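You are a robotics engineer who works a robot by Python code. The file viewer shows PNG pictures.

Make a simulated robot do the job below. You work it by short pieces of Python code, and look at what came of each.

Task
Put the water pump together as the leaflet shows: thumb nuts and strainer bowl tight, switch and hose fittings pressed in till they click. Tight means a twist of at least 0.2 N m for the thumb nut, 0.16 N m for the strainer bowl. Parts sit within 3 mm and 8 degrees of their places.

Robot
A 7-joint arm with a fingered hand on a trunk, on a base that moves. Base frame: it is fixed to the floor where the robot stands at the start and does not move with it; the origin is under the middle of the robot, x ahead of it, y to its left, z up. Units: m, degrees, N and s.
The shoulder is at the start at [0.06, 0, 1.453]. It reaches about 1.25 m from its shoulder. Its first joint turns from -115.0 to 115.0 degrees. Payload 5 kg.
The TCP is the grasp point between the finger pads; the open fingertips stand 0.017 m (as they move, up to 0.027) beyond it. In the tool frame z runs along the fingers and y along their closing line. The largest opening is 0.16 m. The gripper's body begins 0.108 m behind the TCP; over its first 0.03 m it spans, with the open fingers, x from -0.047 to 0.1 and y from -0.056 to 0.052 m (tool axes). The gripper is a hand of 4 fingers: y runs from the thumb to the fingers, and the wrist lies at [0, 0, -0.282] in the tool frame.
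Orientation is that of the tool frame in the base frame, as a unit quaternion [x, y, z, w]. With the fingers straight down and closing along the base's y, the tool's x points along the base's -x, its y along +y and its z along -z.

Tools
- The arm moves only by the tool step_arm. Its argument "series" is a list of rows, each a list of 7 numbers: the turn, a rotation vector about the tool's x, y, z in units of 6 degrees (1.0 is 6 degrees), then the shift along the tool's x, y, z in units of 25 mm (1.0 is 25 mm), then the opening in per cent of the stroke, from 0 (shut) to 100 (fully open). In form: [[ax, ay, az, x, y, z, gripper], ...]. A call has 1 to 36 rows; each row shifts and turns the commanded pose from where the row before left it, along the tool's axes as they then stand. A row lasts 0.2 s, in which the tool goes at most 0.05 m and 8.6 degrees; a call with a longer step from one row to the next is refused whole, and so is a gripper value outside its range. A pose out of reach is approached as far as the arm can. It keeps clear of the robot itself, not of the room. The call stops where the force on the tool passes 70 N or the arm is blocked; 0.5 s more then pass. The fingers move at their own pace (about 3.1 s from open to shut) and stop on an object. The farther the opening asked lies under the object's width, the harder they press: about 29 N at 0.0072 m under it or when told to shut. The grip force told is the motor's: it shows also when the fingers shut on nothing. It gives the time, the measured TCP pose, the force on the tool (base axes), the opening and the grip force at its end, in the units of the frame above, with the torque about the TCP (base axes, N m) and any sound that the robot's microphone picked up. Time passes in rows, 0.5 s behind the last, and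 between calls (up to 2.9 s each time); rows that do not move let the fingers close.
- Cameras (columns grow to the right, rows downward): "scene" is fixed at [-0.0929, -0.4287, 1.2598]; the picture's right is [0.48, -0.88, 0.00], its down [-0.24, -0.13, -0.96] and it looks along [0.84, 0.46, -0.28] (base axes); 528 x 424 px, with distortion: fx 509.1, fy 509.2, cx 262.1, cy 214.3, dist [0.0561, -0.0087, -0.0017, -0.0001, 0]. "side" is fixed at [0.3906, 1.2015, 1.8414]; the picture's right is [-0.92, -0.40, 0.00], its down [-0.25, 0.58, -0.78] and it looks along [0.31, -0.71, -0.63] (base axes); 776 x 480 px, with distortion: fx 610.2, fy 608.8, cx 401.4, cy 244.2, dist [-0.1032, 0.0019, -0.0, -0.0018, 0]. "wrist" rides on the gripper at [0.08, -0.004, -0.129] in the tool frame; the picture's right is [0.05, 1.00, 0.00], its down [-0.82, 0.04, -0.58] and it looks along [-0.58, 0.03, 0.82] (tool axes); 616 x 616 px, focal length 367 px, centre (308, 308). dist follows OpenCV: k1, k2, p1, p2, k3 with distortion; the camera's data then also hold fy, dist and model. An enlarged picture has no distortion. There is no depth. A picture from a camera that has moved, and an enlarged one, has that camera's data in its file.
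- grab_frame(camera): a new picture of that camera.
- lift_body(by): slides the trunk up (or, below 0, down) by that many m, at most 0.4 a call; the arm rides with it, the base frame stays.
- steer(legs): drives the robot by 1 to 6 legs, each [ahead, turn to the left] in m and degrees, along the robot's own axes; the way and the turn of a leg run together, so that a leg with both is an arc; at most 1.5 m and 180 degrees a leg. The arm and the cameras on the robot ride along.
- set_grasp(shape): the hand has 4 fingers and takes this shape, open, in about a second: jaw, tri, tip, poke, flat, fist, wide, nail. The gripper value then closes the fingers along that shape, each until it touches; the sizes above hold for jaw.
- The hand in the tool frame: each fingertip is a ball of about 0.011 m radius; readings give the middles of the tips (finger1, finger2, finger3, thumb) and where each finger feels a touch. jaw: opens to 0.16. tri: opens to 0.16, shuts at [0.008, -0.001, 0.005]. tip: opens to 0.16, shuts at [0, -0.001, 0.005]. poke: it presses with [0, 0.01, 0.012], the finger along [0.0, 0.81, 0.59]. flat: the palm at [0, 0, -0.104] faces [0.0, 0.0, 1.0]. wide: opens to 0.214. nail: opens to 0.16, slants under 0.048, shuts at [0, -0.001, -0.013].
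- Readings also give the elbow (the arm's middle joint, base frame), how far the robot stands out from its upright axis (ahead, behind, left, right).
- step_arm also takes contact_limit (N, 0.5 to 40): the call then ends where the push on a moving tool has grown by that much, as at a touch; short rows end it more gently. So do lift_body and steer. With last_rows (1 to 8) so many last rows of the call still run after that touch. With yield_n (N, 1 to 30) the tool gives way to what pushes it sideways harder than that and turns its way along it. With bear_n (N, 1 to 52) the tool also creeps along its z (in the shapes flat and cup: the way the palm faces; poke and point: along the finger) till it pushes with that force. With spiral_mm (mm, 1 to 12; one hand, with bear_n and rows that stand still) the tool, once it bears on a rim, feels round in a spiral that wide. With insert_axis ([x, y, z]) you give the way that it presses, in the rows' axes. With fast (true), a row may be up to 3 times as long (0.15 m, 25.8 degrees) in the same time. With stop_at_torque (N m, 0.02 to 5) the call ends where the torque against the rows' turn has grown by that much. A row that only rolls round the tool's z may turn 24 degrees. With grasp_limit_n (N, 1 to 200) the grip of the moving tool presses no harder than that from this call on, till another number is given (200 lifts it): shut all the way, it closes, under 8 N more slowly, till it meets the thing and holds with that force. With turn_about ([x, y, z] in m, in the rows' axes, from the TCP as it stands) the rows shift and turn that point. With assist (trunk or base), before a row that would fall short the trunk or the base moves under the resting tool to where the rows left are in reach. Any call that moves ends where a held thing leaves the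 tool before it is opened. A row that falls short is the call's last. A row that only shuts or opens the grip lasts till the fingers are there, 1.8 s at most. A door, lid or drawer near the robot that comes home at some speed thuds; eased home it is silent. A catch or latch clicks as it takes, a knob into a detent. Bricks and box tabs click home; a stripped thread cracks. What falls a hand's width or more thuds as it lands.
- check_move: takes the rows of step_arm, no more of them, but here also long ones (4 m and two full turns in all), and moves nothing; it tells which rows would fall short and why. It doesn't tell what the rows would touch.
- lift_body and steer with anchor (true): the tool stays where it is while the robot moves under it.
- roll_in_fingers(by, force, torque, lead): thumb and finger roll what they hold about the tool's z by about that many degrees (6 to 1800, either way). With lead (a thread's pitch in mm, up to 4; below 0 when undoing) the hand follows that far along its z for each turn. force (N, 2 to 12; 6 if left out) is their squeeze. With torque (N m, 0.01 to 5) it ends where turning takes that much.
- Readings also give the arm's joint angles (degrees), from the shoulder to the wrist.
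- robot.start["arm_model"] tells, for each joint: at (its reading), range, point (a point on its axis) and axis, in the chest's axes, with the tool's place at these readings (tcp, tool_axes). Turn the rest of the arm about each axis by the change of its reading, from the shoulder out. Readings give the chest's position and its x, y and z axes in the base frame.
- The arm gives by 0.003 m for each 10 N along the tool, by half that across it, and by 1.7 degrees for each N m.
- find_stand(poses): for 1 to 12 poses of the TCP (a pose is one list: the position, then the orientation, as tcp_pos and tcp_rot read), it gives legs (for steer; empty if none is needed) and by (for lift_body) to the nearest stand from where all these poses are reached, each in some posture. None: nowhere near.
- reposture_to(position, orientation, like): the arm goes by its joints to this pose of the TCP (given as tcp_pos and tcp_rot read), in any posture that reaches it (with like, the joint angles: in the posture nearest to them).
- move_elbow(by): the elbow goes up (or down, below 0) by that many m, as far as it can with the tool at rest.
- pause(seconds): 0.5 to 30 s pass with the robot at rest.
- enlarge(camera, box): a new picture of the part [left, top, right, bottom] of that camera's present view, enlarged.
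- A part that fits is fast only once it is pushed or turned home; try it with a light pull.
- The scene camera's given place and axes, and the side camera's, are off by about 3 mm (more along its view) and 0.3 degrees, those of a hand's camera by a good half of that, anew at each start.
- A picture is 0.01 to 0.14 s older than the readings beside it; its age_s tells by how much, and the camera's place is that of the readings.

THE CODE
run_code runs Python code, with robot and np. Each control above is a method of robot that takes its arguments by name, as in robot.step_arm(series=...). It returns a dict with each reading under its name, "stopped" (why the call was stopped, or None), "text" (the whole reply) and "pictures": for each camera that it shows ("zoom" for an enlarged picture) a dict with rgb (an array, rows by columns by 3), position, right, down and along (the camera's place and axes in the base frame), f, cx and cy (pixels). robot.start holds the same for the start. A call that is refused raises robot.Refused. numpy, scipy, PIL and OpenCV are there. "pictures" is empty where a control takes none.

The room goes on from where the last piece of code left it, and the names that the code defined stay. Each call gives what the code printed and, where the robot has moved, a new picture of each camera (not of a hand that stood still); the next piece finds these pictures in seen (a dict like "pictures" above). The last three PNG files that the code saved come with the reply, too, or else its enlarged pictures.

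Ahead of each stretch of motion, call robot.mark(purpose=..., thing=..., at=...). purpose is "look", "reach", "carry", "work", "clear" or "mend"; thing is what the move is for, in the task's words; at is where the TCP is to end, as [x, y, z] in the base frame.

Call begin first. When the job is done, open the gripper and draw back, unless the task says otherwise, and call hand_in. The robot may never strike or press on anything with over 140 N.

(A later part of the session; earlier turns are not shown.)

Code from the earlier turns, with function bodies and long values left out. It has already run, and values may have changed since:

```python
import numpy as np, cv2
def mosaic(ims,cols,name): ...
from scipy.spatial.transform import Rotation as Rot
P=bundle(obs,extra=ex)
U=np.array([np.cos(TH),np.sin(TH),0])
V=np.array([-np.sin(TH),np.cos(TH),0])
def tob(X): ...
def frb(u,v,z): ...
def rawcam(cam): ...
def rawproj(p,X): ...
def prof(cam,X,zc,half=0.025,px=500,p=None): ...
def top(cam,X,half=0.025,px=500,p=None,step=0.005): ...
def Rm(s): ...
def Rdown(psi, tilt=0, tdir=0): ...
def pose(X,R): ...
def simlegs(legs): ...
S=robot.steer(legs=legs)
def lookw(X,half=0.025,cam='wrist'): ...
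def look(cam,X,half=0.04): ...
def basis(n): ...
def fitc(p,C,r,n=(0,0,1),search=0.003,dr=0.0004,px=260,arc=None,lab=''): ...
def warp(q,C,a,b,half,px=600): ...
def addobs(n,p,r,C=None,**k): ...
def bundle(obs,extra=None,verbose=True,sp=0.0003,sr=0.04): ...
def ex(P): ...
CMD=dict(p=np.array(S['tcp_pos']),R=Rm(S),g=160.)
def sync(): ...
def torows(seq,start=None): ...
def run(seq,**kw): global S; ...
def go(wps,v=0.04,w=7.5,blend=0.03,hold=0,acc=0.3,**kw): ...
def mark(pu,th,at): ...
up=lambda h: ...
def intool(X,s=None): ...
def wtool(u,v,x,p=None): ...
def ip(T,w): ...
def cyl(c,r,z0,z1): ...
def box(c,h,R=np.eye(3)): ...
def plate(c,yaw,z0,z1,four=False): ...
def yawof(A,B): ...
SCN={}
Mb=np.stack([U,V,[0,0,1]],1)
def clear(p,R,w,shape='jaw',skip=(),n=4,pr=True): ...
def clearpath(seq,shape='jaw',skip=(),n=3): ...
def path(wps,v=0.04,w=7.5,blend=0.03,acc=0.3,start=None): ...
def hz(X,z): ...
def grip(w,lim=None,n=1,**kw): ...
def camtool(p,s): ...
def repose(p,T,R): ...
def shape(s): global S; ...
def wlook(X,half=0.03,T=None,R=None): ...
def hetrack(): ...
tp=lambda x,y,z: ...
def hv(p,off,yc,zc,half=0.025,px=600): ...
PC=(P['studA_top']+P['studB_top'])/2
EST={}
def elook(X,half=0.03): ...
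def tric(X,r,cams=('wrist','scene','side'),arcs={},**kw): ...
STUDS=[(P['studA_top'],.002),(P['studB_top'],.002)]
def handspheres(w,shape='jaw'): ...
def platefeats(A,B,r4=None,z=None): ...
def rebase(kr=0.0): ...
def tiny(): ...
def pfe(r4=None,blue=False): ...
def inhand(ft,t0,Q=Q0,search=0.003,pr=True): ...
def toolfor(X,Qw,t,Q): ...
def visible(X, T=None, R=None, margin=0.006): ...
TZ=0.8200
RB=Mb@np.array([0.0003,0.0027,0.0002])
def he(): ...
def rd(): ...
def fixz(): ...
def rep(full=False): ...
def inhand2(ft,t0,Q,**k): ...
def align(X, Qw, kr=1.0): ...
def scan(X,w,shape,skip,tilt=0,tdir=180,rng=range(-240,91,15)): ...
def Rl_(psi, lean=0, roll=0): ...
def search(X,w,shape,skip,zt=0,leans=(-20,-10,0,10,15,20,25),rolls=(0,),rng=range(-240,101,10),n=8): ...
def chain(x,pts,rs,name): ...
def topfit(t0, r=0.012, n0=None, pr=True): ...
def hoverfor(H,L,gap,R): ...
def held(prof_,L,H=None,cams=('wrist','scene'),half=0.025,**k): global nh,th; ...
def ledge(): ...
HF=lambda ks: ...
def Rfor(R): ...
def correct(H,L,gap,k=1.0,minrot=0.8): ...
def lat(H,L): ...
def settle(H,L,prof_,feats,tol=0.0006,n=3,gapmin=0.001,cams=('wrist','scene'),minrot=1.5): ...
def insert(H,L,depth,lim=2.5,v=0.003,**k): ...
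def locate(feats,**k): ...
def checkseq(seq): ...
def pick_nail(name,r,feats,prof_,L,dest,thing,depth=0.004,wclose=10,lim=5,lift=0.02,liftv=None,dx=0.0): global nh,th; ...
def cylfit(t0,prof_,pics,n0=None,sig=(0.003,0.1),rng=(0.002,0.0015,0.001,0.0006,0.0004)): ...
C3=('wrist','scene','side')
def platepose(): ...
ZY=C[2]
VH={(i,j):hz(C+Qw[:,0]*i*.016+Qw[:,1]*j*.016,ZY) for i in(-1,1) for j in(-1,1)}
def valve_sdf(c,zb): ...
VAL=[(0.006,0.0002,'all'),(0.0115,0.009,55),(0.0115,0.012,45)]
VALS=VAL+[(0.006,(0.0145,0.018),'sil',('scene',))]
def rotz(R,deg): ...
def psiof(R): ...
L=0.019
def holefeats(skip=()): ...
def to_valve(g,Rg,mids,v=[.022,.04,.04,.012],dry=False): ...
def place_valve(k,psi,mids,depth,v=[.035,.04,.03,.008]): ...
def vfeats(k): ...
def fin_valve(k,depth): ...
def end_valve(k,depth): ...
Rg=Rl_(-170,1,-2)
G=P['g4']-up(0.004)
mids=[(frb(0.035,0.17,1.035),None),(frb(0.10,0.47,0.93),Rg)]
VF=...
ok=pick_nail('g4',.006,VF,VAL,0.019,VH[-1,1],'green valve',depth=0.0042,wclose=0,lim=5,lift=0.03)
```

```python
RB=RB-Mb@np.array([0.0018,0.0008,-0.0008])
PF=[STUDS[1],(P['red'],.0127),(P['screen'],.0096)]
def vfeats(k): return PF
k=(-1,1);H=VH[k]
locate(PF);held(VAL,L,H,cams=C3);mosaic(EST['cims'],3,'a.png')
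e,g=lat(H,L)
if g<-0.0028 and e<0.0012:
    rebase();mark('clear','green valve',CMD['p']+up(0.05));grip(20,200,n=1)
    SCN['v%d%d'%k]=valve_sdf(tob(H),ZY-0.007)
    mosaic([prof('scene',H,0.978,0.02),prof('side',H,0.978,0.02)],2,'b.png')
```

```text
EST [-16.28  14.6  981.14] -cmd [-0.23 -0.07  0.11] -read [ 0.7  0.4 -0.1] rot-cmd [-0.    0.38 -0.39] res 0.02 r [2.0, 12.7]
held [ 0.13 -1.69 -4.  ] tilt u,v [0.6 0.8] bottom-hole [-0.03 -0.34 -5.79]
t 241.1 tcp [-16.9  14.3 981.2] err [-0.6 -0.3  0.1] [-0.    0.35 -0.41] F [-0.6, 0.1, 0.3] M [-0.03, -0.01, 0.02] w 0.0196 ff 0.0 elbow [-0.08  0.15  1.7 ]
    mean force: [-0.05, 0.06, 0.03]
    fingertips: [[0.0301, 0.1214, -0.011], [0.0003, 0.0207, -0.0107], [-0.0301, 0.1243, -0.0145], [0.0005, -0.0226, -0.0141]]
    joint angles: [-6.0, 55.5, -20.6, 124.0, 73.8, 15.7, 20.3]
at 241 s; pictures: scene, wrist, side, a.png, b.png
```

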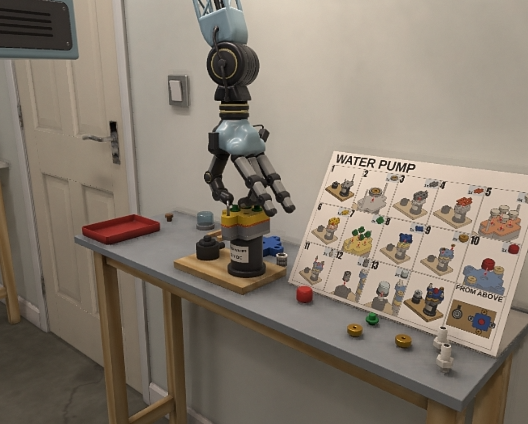

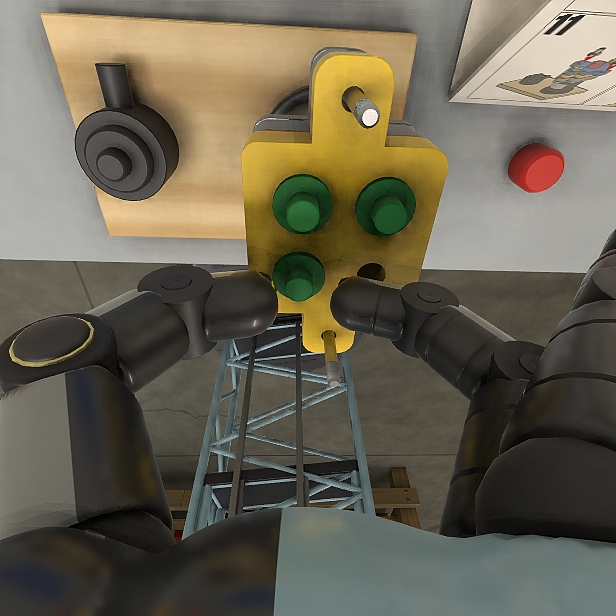

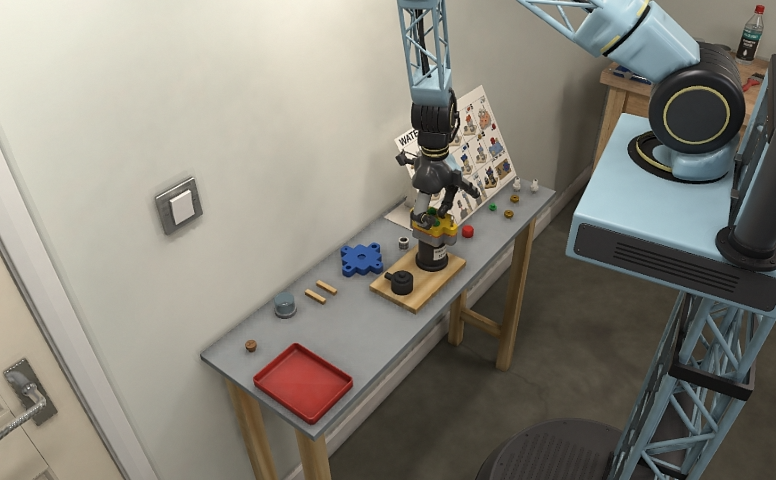

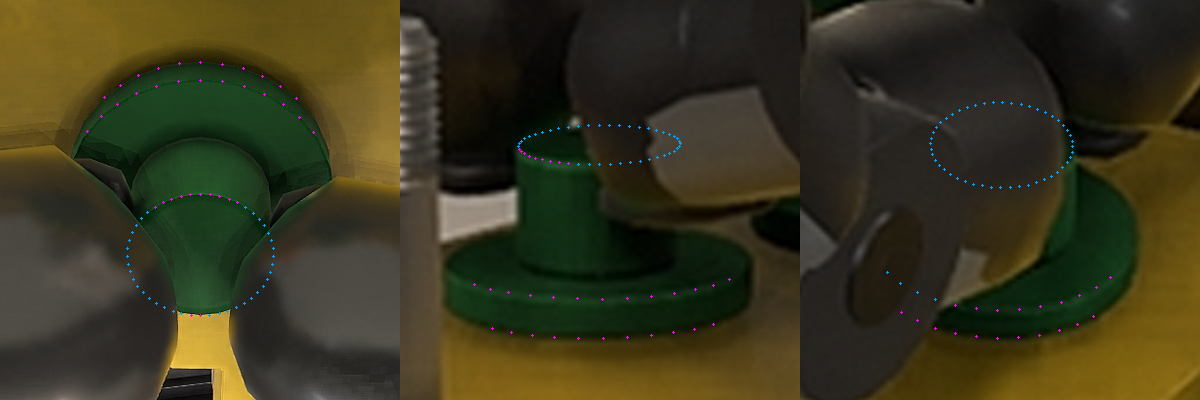

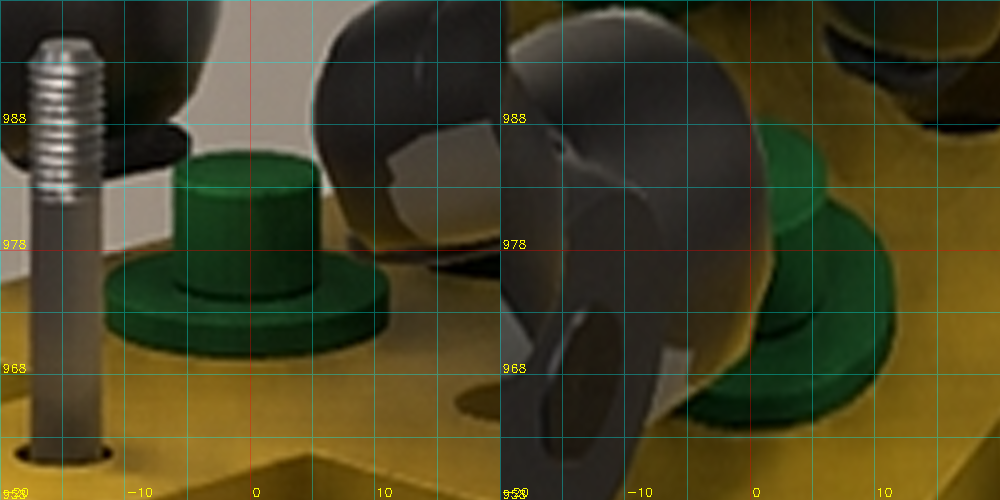

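```python
Rg=Rl_(30,0,-1.5)
G=P['g1']-up(0.004)+Rg[:,1]*0.001
print(clear(G,Rg,20,'nail',skip=('g1',)),clear(G,Rg,4,'nail',skip=('g1',)))
wps=[(hz(CMD['p'],1.03),None,None),(frb(-0.045,-0.10,1.04),Rl_(-100,0,0)),(frb(-0.045,-0.24,0.96),Rl_(-10,0,0)),(G+up(0.045)-U*0.006,Rg),(G+up(0.016),Rg)]
seq=path(wps,v=[.022,.04,.04,.03,.012],w=8.3,blend=0.015);print(len(seq),clearpath(seq[2:],'nail',skip=('g1',),n=5));checkseq(seq)
for psi in (10,20,30):
    print(psi,clear(VH[-1,-1]+up(0.010),Rl_(psi,0,-1.5),4,'nail'),clear(VH[-1,-1]+up(0.010),Rl_(psi,0,-1.5),18,'nail',n=2))
```

```text
[(6.1, 'table', 'sq2'), (10.2, 'leaflet', 'th_1'), (11.8, 'red', 'f3_2'), (19.4, 'leafbase', 'th_1')] [(6.1, 'table', 'sq2'), (11.8, 'red', 'f3_2'), (13.8, 'leaflet', 'th_1'), (21.2, 'leafbase', 'th_1')]
34 [(18.1, 'leaflet', 'th_1', 31), (20.2, 'red', 'f3_2', 31), (22.1, 'table', 'sq2', 31), (23.5, 'v-11', 'th_2', 0), (25.7, 'studA', 'f2_2', 0)]
every row is in reach
10 [(4.0, 'v-11', 'f2_2'), (11.2, 'stack', 'th_2'), (16.9, 'v1-1', 'th_2'), (18.8, 'studA', 'f2_2')] [(2.1, 'v-11', 'f2_2'), (11.0, 'stack', 'th_2')]
20 [(4.9, 'v-11', 'f2_2'), (11.2, 'stack', 'th_2'), (14.1, 'studA', 'f2_2'), (14.6, 'v1-1', 'th_2')] [(3.3, 'v-11', 'f2_2'), (11.0, 'stack', 'th_2')]
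30 [(6.8, 'v-11', 'f2_2'), (8.7, 'studA', 'f2_1'), (11.2, 'stack', 'th_2'), (12.3, 'v1-1', 'th_2')] [(5.4, 'v-11', 'f2_2'), (9.2, 'studA', 'f2_2')]
at 241 s; pictures: scene, wrist, side
```

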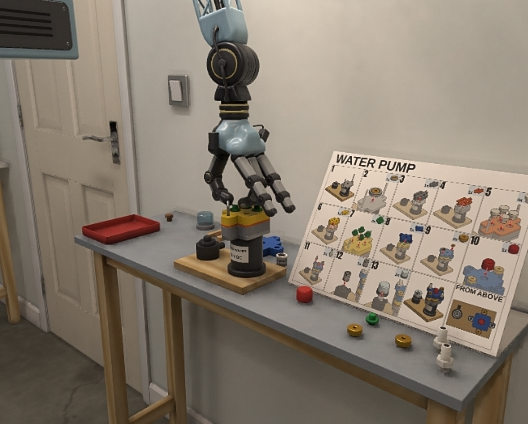

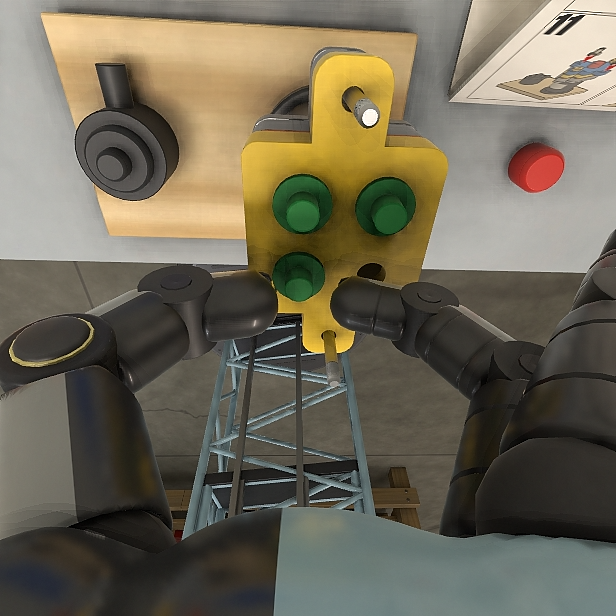

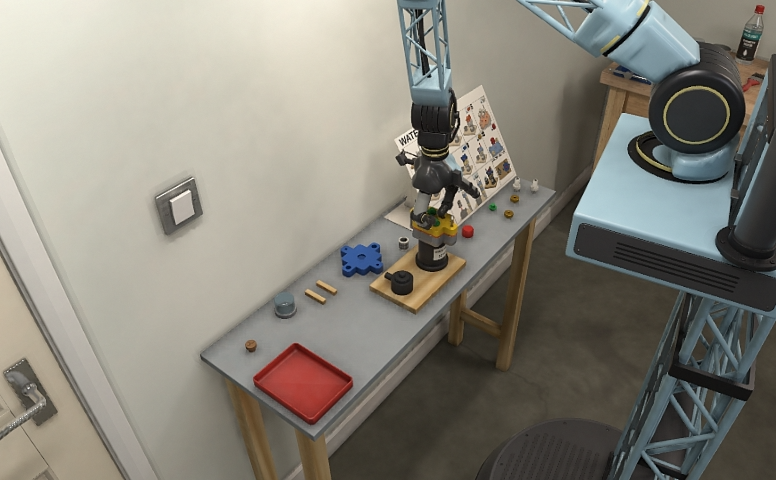

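```python
wps=[(hz(CMD['p'],1.03),None,None),(frb(-0.045,-0.10,1.04),Rdown(-100,6,0)),(frb(-0.045,-0.24,0.96),Rdown(-10,6,0)),(G+up(0.045)-U*0.006,Rg),(G+up(0.016),Rg)]
seq=path(wps,v=[.022,.04,.04,.03,.012],w=8.3,blend=0.015);c=clearpath(seq[2:],'nail',skip=('g1',),n=3);print(len(seq),c)
assert c[0][0]>12
mark('reach','green valve',G);run(seq)
VF=[(P['g1'],.006)]
T,R=locate(VF);mosaic(EST['ims'],1,'a.png')
```

```text
34 [(18.1, 'leaflet', 'th_1', 31), (20.2, 'red', 'f3_2', 31), (22.1, 'table', 'sq2', 31)]
t 248.4 tcp [   0.5 -306.5  849.7] err [ 0.  -0.2 -1.3] [0.19 0.46 0.19] F [-0.5, 0.0, -0.2] M [0.01, -0.03, 0.01] w 0.0195 ff 0.1 elbow [-0.13 -0.27  1.57]
    fingertips: [[0.0302, 0.1214, -0.0132], [0.0003, 0.0207, -0.0107], [-0.0301, 0.1243, -0.0145], [0.0005, -0.0226, -0.0141]]
    joint angles: [51.9, 71.3, 8.0, 97.6, -29.1, 15.1, -131.0]
EST [  -1.27 -306.31  849.6 ] -cmd [-1.74 -0.06 -1.36] -read [-1.7  0.2 -0.1] rot-cmd [0.18 0.52 0.14] res 0.01 r [5.9]
at 248 s; pictures: scene, wrist, side, a.png
```

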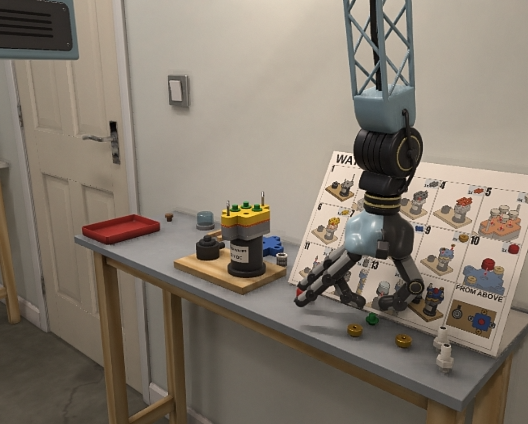

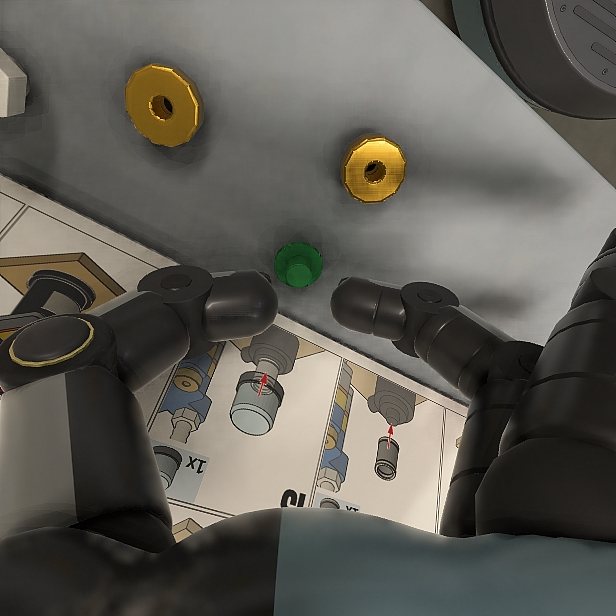

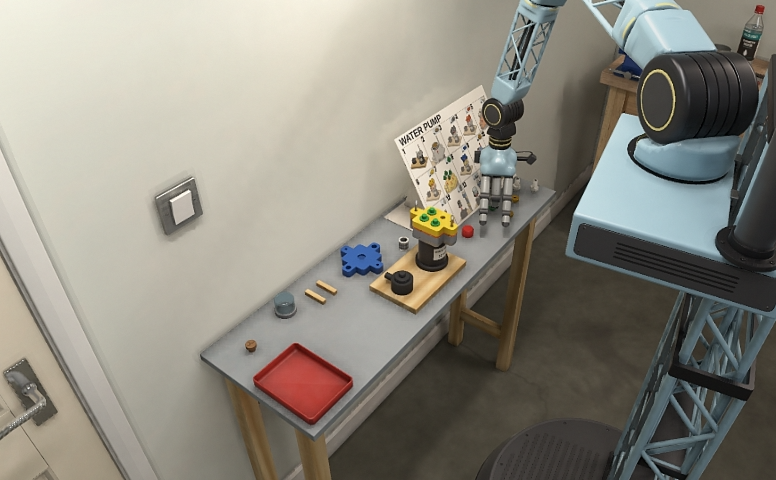

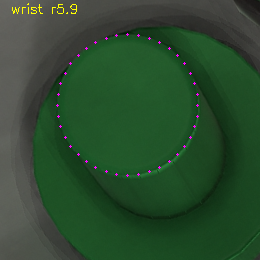

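```python
ims=[]
for k in ('nut1','nut2'):
    X=hz(P[k],0.834)
    ims+=[top('wrist',X,0.016,px=450,p=elook(X,0.022)),top('scene',X,0.016,px=450),prof('scene',X,0.828,0.016,450)]
mosaic(ims,3,'a.png')
```

```text
at 248 s; pictures: a.png
```

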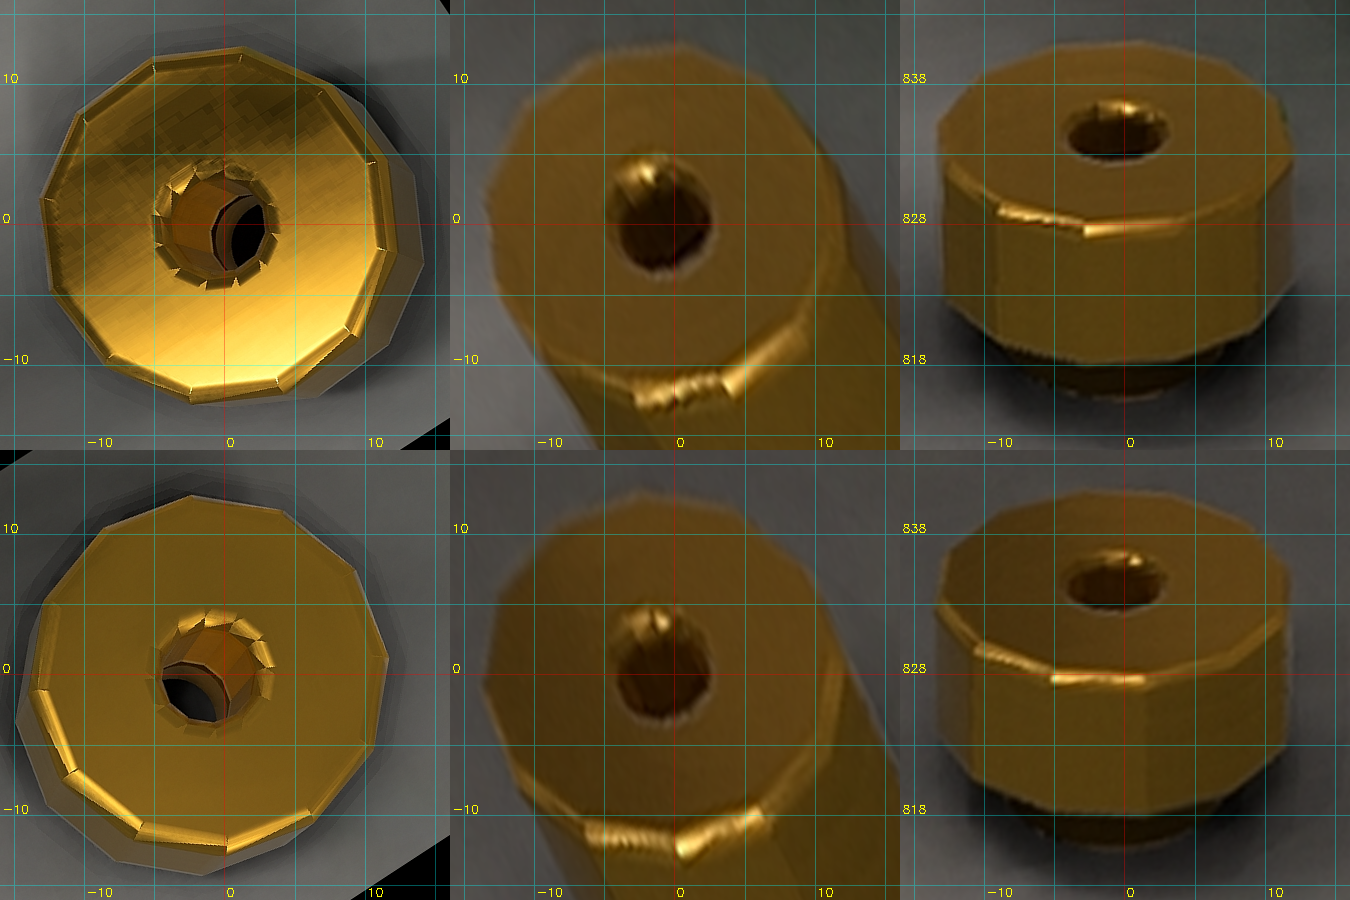

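```python
P['nut1']=hz(P['nut1']+V*0.0006-U*0.0001,0.8342);P['nut2']=hz(P['nut2']+V*0.0009+U*0.0001,0.8342)
for k in('nut1','nut2'): SCN[k]=cyl(tob(P[k]),.0127,TZ,0.8342)
ok=pick_nail('g1',.006,VF,VAL,0.019,VH[-1,-1],'green valve',depth=0.0042,wclose=0,lim=5,liftv=up(0.03)-U*0.004)
print(ok);mosaic(EST['cims'],1,'a.png')
```

```text
t 249.5 tcp [   1.9 -305.6  834.3] err [ 1.4  0.7 -0.5] [0.19 0.46 0.19] F [0.2, 0.8, 0.1] M [0.01, -0.01, -0.01] w 0.0195 ff 0.0 elbow [-0.13 -0.27  1.55]
    fingertips: [[0.0302, 0.1214, -0.0132], [0.0003, 0.0207, -0.0107], [-0.0301, 0.1243, -0.0145], [0.0005, -0.0226, -0.0141]]
    joint angles: [51.7, 73.0, 7.8, 96.2, -29.3, 14.8, -130.8]
EST [   0.56 -306.25  834.08] -cmd [ 0.1  -0.   -0.67] -read [-1.3 -0.7 -0.2] rot-cmd [0.18 0.5  0.1 ] res 0.0 r [5.9]
  off [-0.09 -0.07  0.67]
t 251.2 tcp [   1.7 -305.4  834.7] err [1.1 0.8 0.6] [0.19 0.46 0.19] F [-0.1, -0.9, 0.6] M [0.01, -0.02, 0.01] w 0.0034 ff 5.2 elbow [-0.13 -0.27  1.55]
    mean force: [-0.11, -0.02, 0.27]
    fingertips: [[0.0303, 0.1111, -0.0033], [-0.0006, 0.0109, -0.0112], [-0.0298, 0.1116, -0.0042], [0.0, -0.016, -0.0147]]
    touch: [-, [0.0011, 0.004, -0.0016], -, [-0.001, -0.0082, -0.0022]]
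    joint angles: [51.7, 72.9, 7.8, 96.2, -29.3, 14.7, -130.8]
t 252.6 tcp [  -1.7 -306.5  865.4] err [ 1.7 -0.2  1.3] [0.09 0.42 0.19] F [0.6, 0.6, -0.2] M [-0.01, -0.02, -0.05] w 0.0034 ff 4.9 elbow [-0.14 -0.27  1.59]
    fingertips: [[0.0298, 0.1002, 0.0016], [-0.0006, 0.0109, -0.0112], [-0.0297, 0.0999, 0.0019], [0.0, -0.016, -0.0147]]
    touch: [-, [0.0007, 0.004, -0.0018], -, [-0.0012, -0.0076, -0.0017]]
    joint angles: [51.8, 69.5, 7.7, 99.1, -27.6, 15.1, -132.3]
held [-0.87 -1.64 -3.31] tilt u,v [ 2.4 -3. ]
True
at 253 s; pictures: scene, wrist, side, a.png
```

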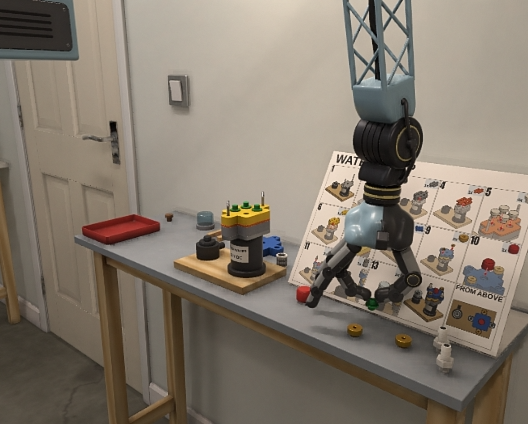

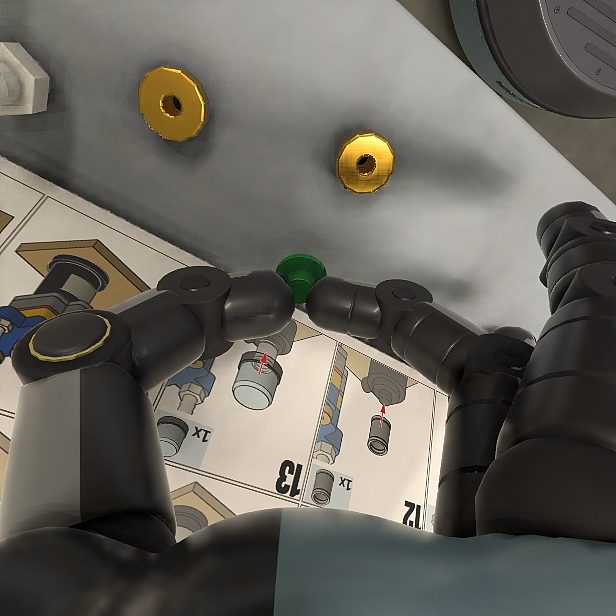

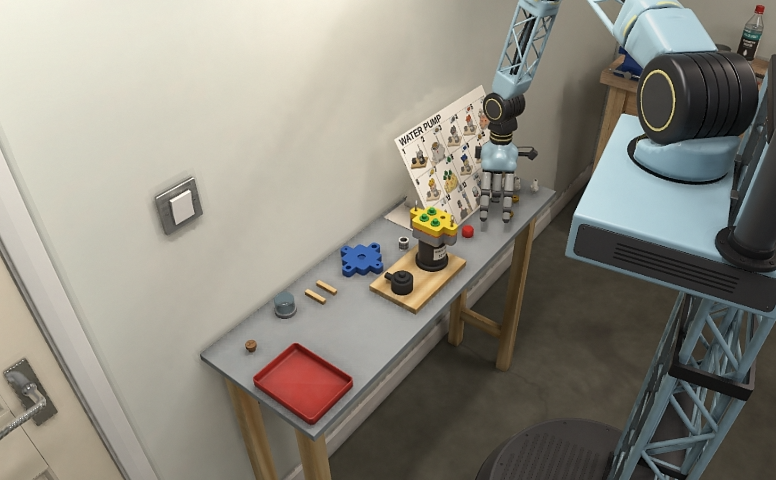

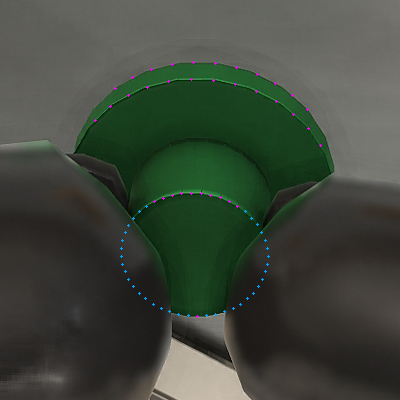

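```python
del SCN['g1']
locate([(P['nut1'],.0036),(P['nut2'],.0036)]) if False else None
EST['T'],EST['R'],EST['t']=rd()-U*0.0013,Rm(S),S['clock']
held(VALS,L,cams=('wrist','scene'))
k=(-1,-1);H=VH[k]
Rp=Rfor(rotz(CMD['R'],-10));Tn=hoverfor(H,L,0.004,Rp)
wps=[(frb(-0.025,-0.25,0.96),None),(frb(-0.025,-0.16,1.04),None),(hz(Tn,1.035),Rp),(Tn,Rp)]
seq=path(wps,v=[.035,.04,.03,.008],blend=0.015);c=clearpath(seq,'nail',n=4);print(len(seq),c)
assert c[0][0]>5
run(seq)
PF=STUDS[:1]+[(P['screen'],.0096),(VH[1,1]+up(.012),.006),(VH[1,-1]+up(.012),.006)]
print([visible(f[0]) for f in PF])
locate(PF);ims=EST['ims'];held(VALS,L,H,cams=C3);mosaic(EST['cims'],3,'a.png');mosaic(ims,4,'b.png')
```

```text
held [-0.33 -1.55 -4.33] tilt u,v [ 3.  -3.8]
19 [(11.3, 'v-11', 'f2_2', 18), (14.0, 'studA', 'f2_2', 18), (19.7, 'stack', 'f2_2', 18), (20.0, 'v1-1', 'th_2', 18)]
t 256.7 tcp [-14.5 -16.1 991.6] err [ 2.1 -1.8  1.1] [0.17 0.61 0.25] F [0.0, 0.0, -1.0] M [-0.02, 0.03, 0.0] w 0.0027 ff 5.1 elbow [-0.08  0.02  1.73]
    fingertips: [[0.0298, 0.1002, 0.0016], [-0.0006, 0.0109, -0.0112], [-0.0297, 0.0999, 0.0019], [0.0, -0.016, -0.0147]]
    touch: [-, [0.0011, 0.0044, -0.0014], -, [-0.0006, -0.008, -0.0021]]
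    joint angles: [13.4, 51.1, -2.6, 126.0, -14.1, 1.8, -101.4]
[True, False, True, False]
EST [-15.62 -15.35 991.78] -cmd [-1.1   0.79  0.18] -read [-1.1  0.8  0.2] rot-cmd [0.15 0.52 0.69] res 0.09 r [2.0, 5.9]
held [-0.48 -1.73 -4.31] tilt u,v [0.1 0.5] bottom-hole [ 1.27 -1.26  5.3 ]
at 257 s; pictures: scene, wrist, side, a.png, b.png
```

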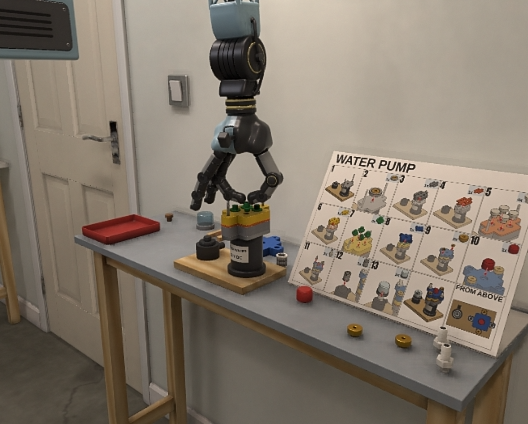

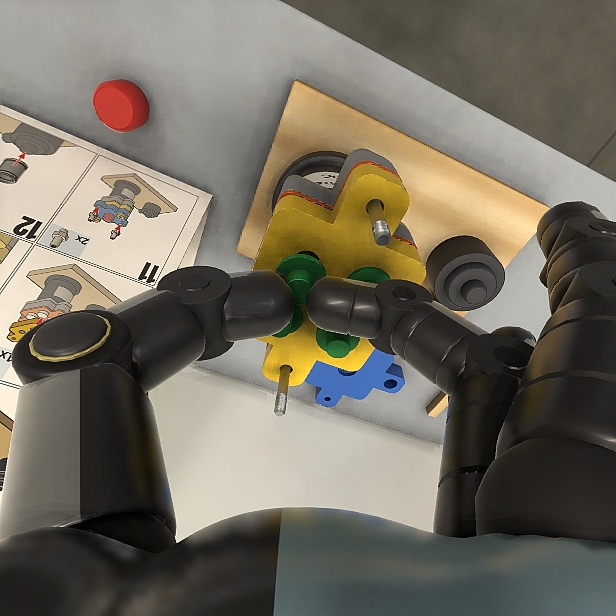

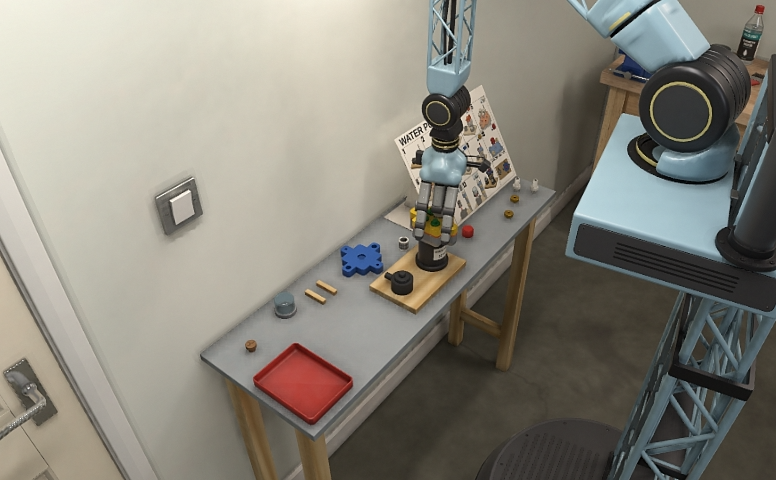

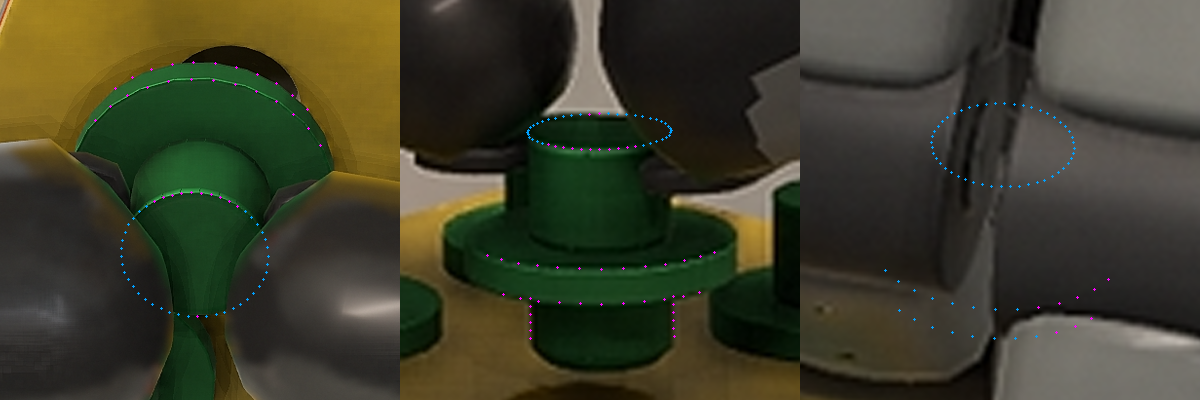

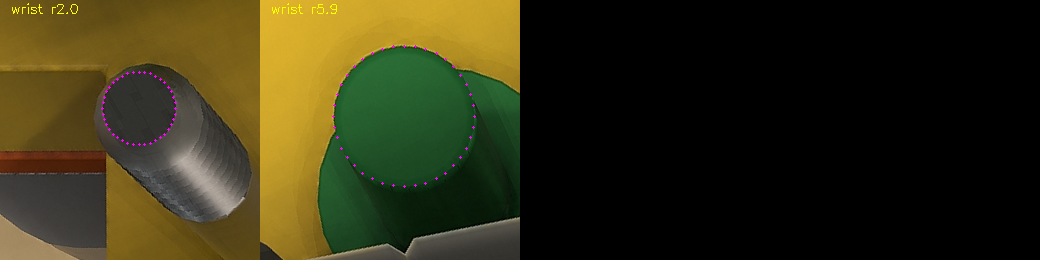

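```python
PF=STUDS[:1]+[(P['red'],.0127)]
C2=('wrist','scene')
locate(PF);held(VALS,L,H,cams=C2)
Tn,Rn=correct(H,L,0.0015,minrot=3);go([(Tn,Rn)],v=0.003,w=2.5)
locate(PF);held(VALS,L,H,cams=C2);e,g=lat(H,L)
if e<0.0014:
    insert(H,L,0.005,lim=3)
    locate(PF);held(VAL,L,H,cams=C2);mosaic(EST['cims'],2,'a.png')
    e,g=lat(H,L)
    if g<-0.0028 and e<0.0012:
        rebase();mark('clear','green valve',CMD['p']+up(0.05));grip(18,200,n=1)
        SCN['v%d%d'%k]=valve_sdf(tob(H),ZY-0.007)
        mosaic([prof('scene',H,0.978,0.04)],1,'b.png')
```

```text
EST [-15.72 -15.69 991.83] -cmd [-1.2   0.44  0.23] -read [-1.2  0.4  0.2] rot-cmd [0.12 0.53 0.34] res 0.01 r [2.0, 12.8]
held [-0.46 -1.69 -4.36] tilt u,v [0.2 0.1] bottom-hole [ 1.09 -1.45  5.4 ]
  move [-1.09  1.45 -3.9 ] [0. 0. 0.]
t 257.3 tcp [-15.5 -13.6 987.8] err [ 1.3  0.6 -0.1] [0.17 0.61 0.25] F [0.0, 0.0, -0.6] M [0.02, 0.04, -0.03] w 0.0024 ff 5.2 elbow [-0.08  0.03  1.73]
    fingertips: [[0.0298, 0.1002, 0.0016], [0.0, 0.011, -0.0112], [-0.0297, 0.0999, 0.0019], [0.0, -0.016, -0.0147]]
    touch: [-, [0.0013, 0.0036, -0.0023], -, [-0.001, -0.0077, -0.0017]]
    joint angles: [13.2, 51.6, -2.8, 126.0, -14.1, 1.4, -101.2]
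EST [-16.94 -14.57 988.21] -cmd [-0.13 -0.33  0.29] -read [-1.4 -1.   0.4] rot-cmd [0.12 0.52 0.25] res 0.0 r [2.0, 12.8]
held [-0.49 -1.36 -4.07] tilt u,v [-0.9  2.5] bottom-hole [ 0.16 -0.84  1.5 ]
t 258.2 tcp [-16.9 -12.6 981.5] err [ 0.1  1.4 -0.2] [0.17 0.61 0.25] F [-0.1, 0.0, -0.8] M [0.01, -0.01, 0.01] w 0.0024 ff 5.2 elbow [-0.08  0.02  1.72]
    fingertips: [[0.0298, 0.1002, 0.0016], [0.0, 0.011, -0.0112], [-0.0297, 0.0999, 0.0019], [0.0, -0.016, -0.0147]]
    touch: [-, [0.0008, 0.0036, -0.0023], -, [-0.0006, -0.008, -0.0026]]
    joint angles: [12.9, 52.5, -2.9, 125.8, -14.1, 0.8, -101.0]
EST [-18.11 -13.35 981.16] -cmd [-1.05  0.64 -0.55] -read [-1.2 -0.8 -0.3] rot-cmd [0.14 0.57 0.3 ] res 0.0 r [2.0]
held [-0.23 -1.25 -4.51] tilt u,v [-1.7  3.4] bottom-hole [-1.04  0.14 -5.1 ]
t 259.9 tcp [-16.7 -12.5 981.7] err [1.4 0.8 0.5] [0.17 0.61 0.25] F [0.1, 1.0, 0.4] M [-0.01, -0.02, 0.07] w 0.0184 ff 0.1 elbow [-0.08  0.02  1.73]
    mean force: [-0.3, 0.0, 0.12]
    fingertips: [[0.0299, 0.1215, -0.012], [-0.0004, 0.0187, -0.0116], [-0.0296, 0.1252, -0.0153], [0.0002, -0.0224, -0.0135]]
    joint angles: [12.9, 52.4, -2.9, 125.8, -14.1, 0.7, -101.0]
at 260 s; pictures: scene, wrist, side, a.png, b.png
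```

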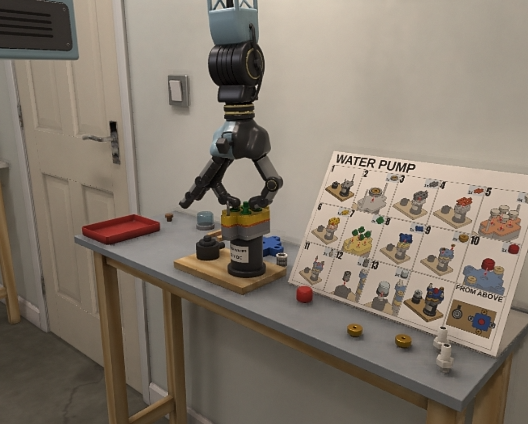

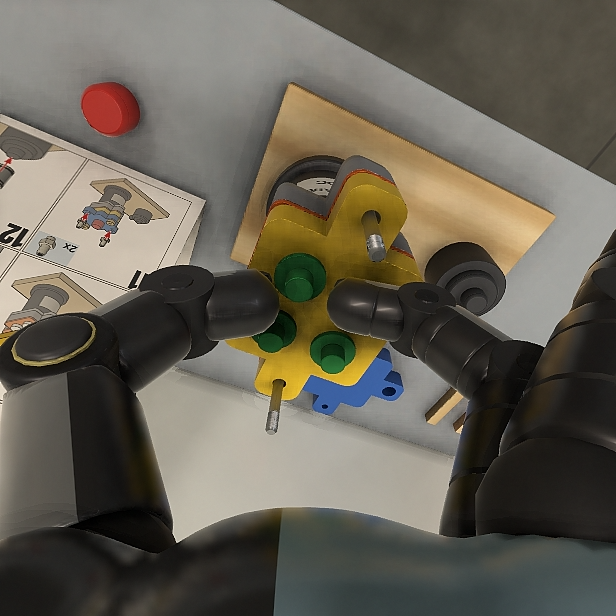

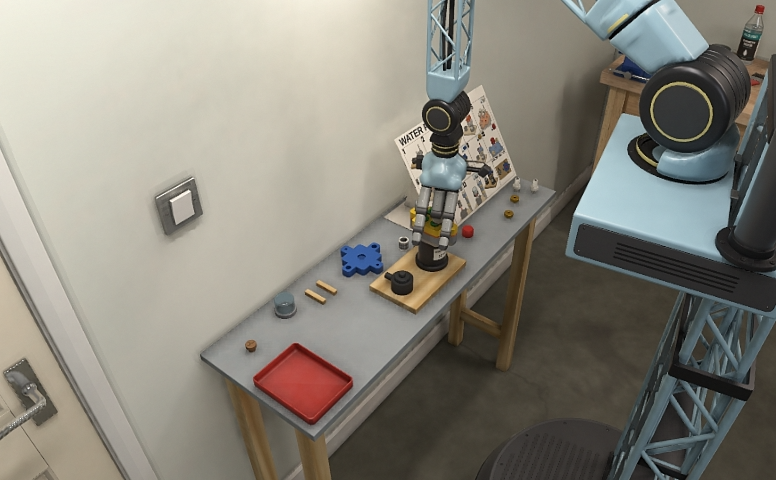

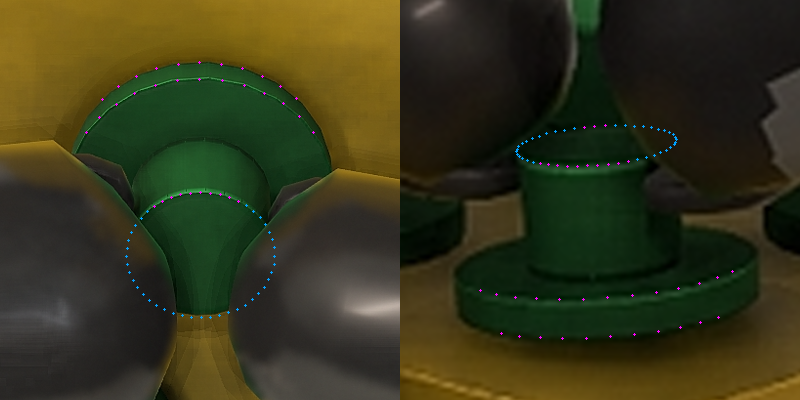

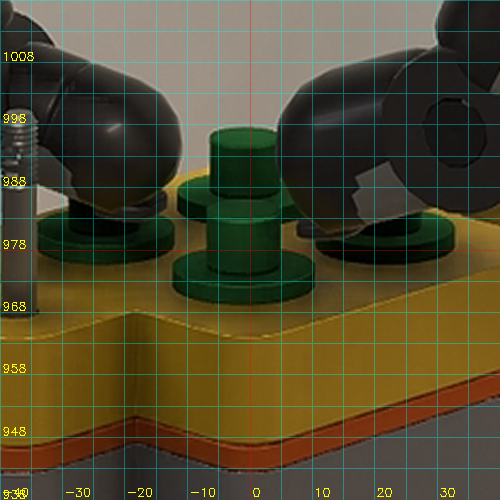

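```python
B=P['blue'];yb=yawof(P['blueA'],P['blueB']);Rb=Rdown(yb);print(yb)
Gb=hz(B,TZ+0.0197)+Rb[:,1]*0.0012
for w in (132,142): print(w,clear(Gb,Rb,w,'jaw',skip=('blue',),n=5))
print('place',clear(hz(PC,0.9918),Rdown(0),132,'jaw'),clear(hz(PC,0.9918),Rdown(0),146,'jaw'))
wps=[(hz(CMD['p'],1.03),None,None),(frb(0.06,0.05,1.05),None),(hz(Gb,1.02)-U*0.01,Rb)]
seq=path(wps,v=[.022,.035,.035],blend=0.02);print(len(seq),clearpath(seq[2:],'nail',n=4),clear(hz(Gb,1.02)-U*0.01,Rb,160,'jaw'));checkseq(seq+[(hz(Gb,0.93),Rb,140),(Gb,Rb,140)])
mosaic([top('side',B,0.08,px=640),top('scene',B,0.08,px=640)],2,'a.png')
```

```text
0.5700913972984838
132 [(2.6, 'table', 'nail'), (20.2, 'wall', 'box'), (36.1, 'screen', 'th_2'), (36.7, 'blocks', 'f3_2'), (40.6, 'board', 'f1_2')]
142 [(3.1, 'table', 'th_2'), (20.2, 'wall', 'box'), (31.9, 'blocks', 'f3_2'), (33.6, 'screen', 'th_2'), (41.6, 'board', 'f1_2')]
place [(30.7, 'stack', 'th_2'), (41.0, 'v11', 'f3_2'), (41.1, 'v-11', 'f1_2'), (42.3, 'v-1-1', 'th_2')] [(37.2, 'stack', 'th_2'), (47.7, 'v11', 'f3_2'), (47.8, 'v-11', 'f1_2'), (48.6, 'v-1-1', 'th_2')]
10 [(21.1, 'studA', 'f2_2', 0), (22.4, 'v-11', 'f2_2', 0), (25.8, 'v-1-1', 'th_2', 0), (30.2, 'wall', 'box', 7)] [(30.2, 'wall', 'box'), (75.3, 'studB', 'th_2'), (76.9, 'stack', 'th_2'), (78.8, 'leaflet', 'nail')]
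every row is in reach
at 260 s; pictures: scene, wrist, side, a.png
```

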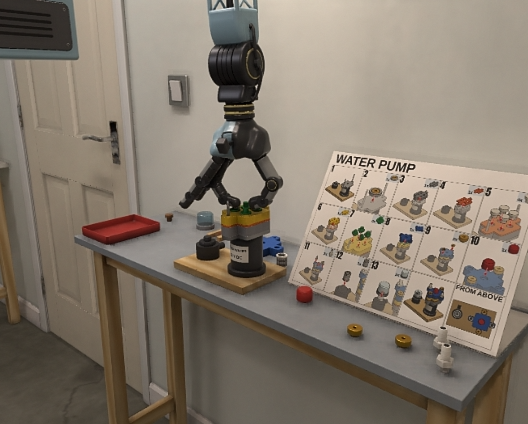

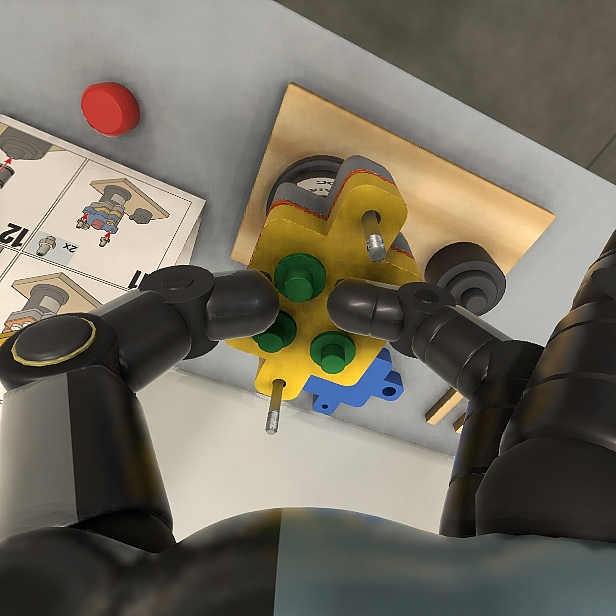

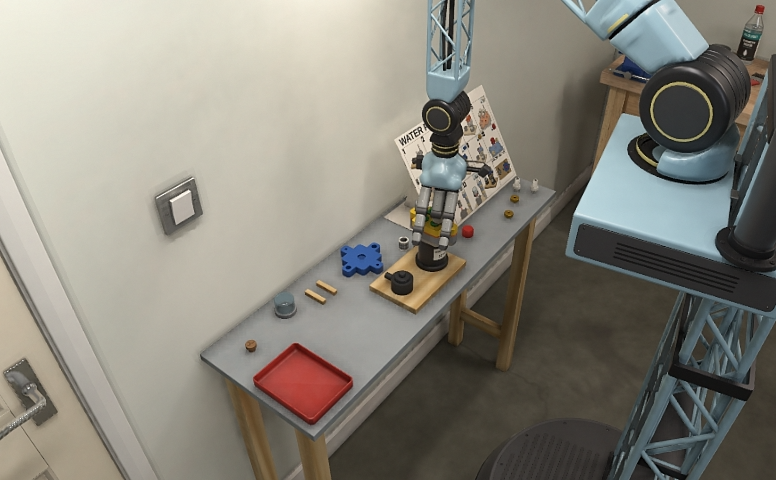

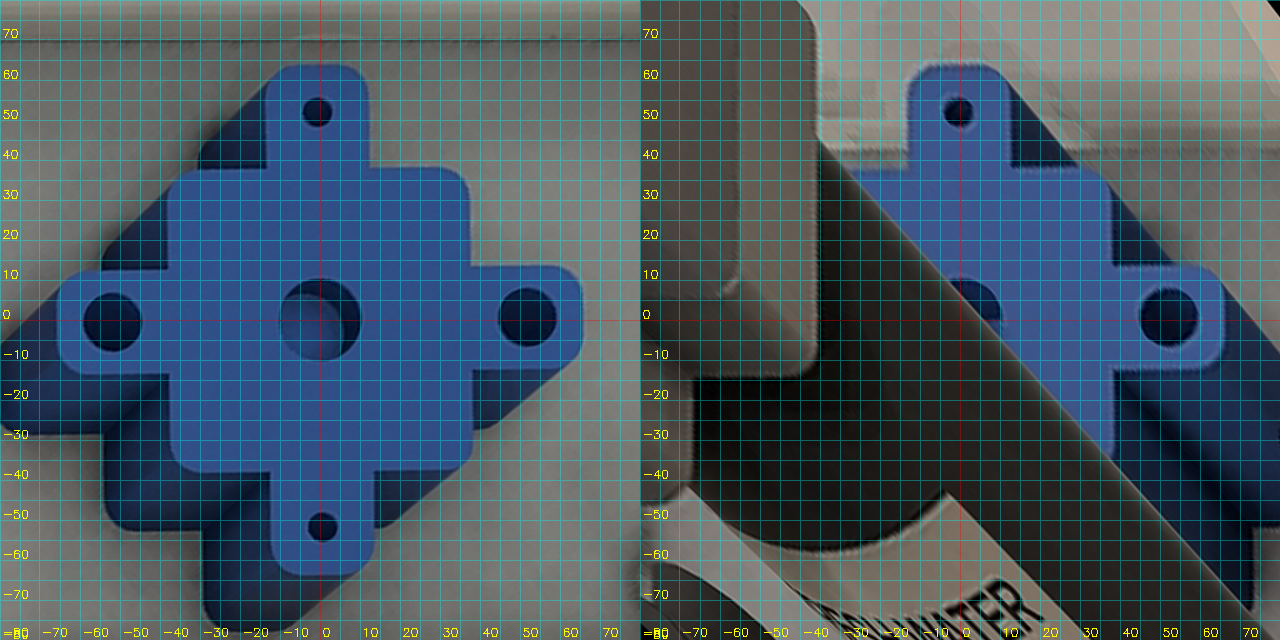

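```python
wps=[(hz(CMD['p'],1.03),None,None),(frb(0.07,0.06,1.045),None),(hz(Gb,0.96)-U*0.004,Rb)]
seq=path(wps,v=[.022,.035,.03],blend=0.02);c=clearpath(seq[2:],'nail',n=4);c2=clear(hz(Gb,0.96),Rb,160,'jaw');print(len(seq),c,c2)
assert c[0][0]>12 and c2[0][0]>12
mark('reach','blue plate',Gb);run(seq)
shape('jaw')
go([(hz(Gb,0.868),Rb,144)],v=0.018)
def bluefeats(C,Qw): return [(C+Qw@f[0],f[1]) for f in pfe(blue=True)]
Qb=Mb@Rot.from_euler('z',yb,degrees=True).as_matrix()
BF=bluefeats(B,Qb)
T,R=locate(BF);mosaic(EST['ims'],5,'a.png')
```

```text
12 [(19.4, 'studA', 'f2_2', 0), (21.3, 'v-11', 'f2_2', 0), (24.2, 'wall', 'box', 9), (24.5, 'v-1-1', 'th_2', 0)] [(20.2, 'wall', 'box'), (74.4, 'stack', 'th_2'), (78.6, 'flange', 'th_2'), (84.1, 'studB', 'th_1')]
t 262.8 tcp [149.5  97.  959.2] err [ 2.7 -0.5 -0.8] [0.09 0.24 0.07] F [0.9, -0.1, 0.5] M [0.02, -0.01, 0.02] w 0.0185 ff 0.1 elbow [-0.05  0.08  1.66]
    fingertips: [[0.0303, 0.1253, -0.0153], [-0.0004, 0.0187, -0.0116], [-0.0296, 0.1252, -0.0153], [0.0002, -0.0224, -0.0135]]
    joint angles: [5.7, 60.4, 0.1, 100.0, 0.3, 19.8, -86.6]
t 263.7 tcp [149.3  97.4 959.1] err [ 2.5 -0.  -0.9] [ 0.09  0.24 -0.04] F [-0.2, -0.3, -0.5] M [0.0, 0.0, -0.03] w 0.1595 ff 0.0 elbow [-0.05  0.08  1.66]
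    fingertips: [[0.0301, 0.0909, 0.0058], [-0.0001, 0.0892, 0.0066], [-0.0306, 0.0927, 0.0066], [0.0001, -0.0893, 0.0058]]
    joint angles: [5.6, 60.4, 0.1, 100.0, 0.3, 19.9, -86.6]
t 265.6 tcp [152.9  98.2 867.3] err [ 2.1  0.8 -0.7] [ 0.09  0.24 -0.04] F [0.3, -0.1, -0.2] M [0.0, 0.0, 0.02] w 0.1435 ff 0.0 elbow [-0.02  0.08  1.58]
    fingertips: [[0.0297, 0.0832, 0.0057], [-0.0004, 0.0825, 0.0058], [-0.0289, 0.0824, 0.0054], [0.0009, -0.084, 0.0044]]
    joint angles: [5.8, 70.3, 0.4, 93.6, -0.7, 16.5, -85.7]
EST [149.85  97.92 868.05] -cmd [-0.94  0.47  0.05] -read [-3.1 -0.3  0.7] rot-cmd [ 0.1   0.27 -0.13] res 0.03 r [3.7, 3.7, 10.4, 7.4, 7.4]
at 266 s; pictures: scene, wrist, side, a.png
```

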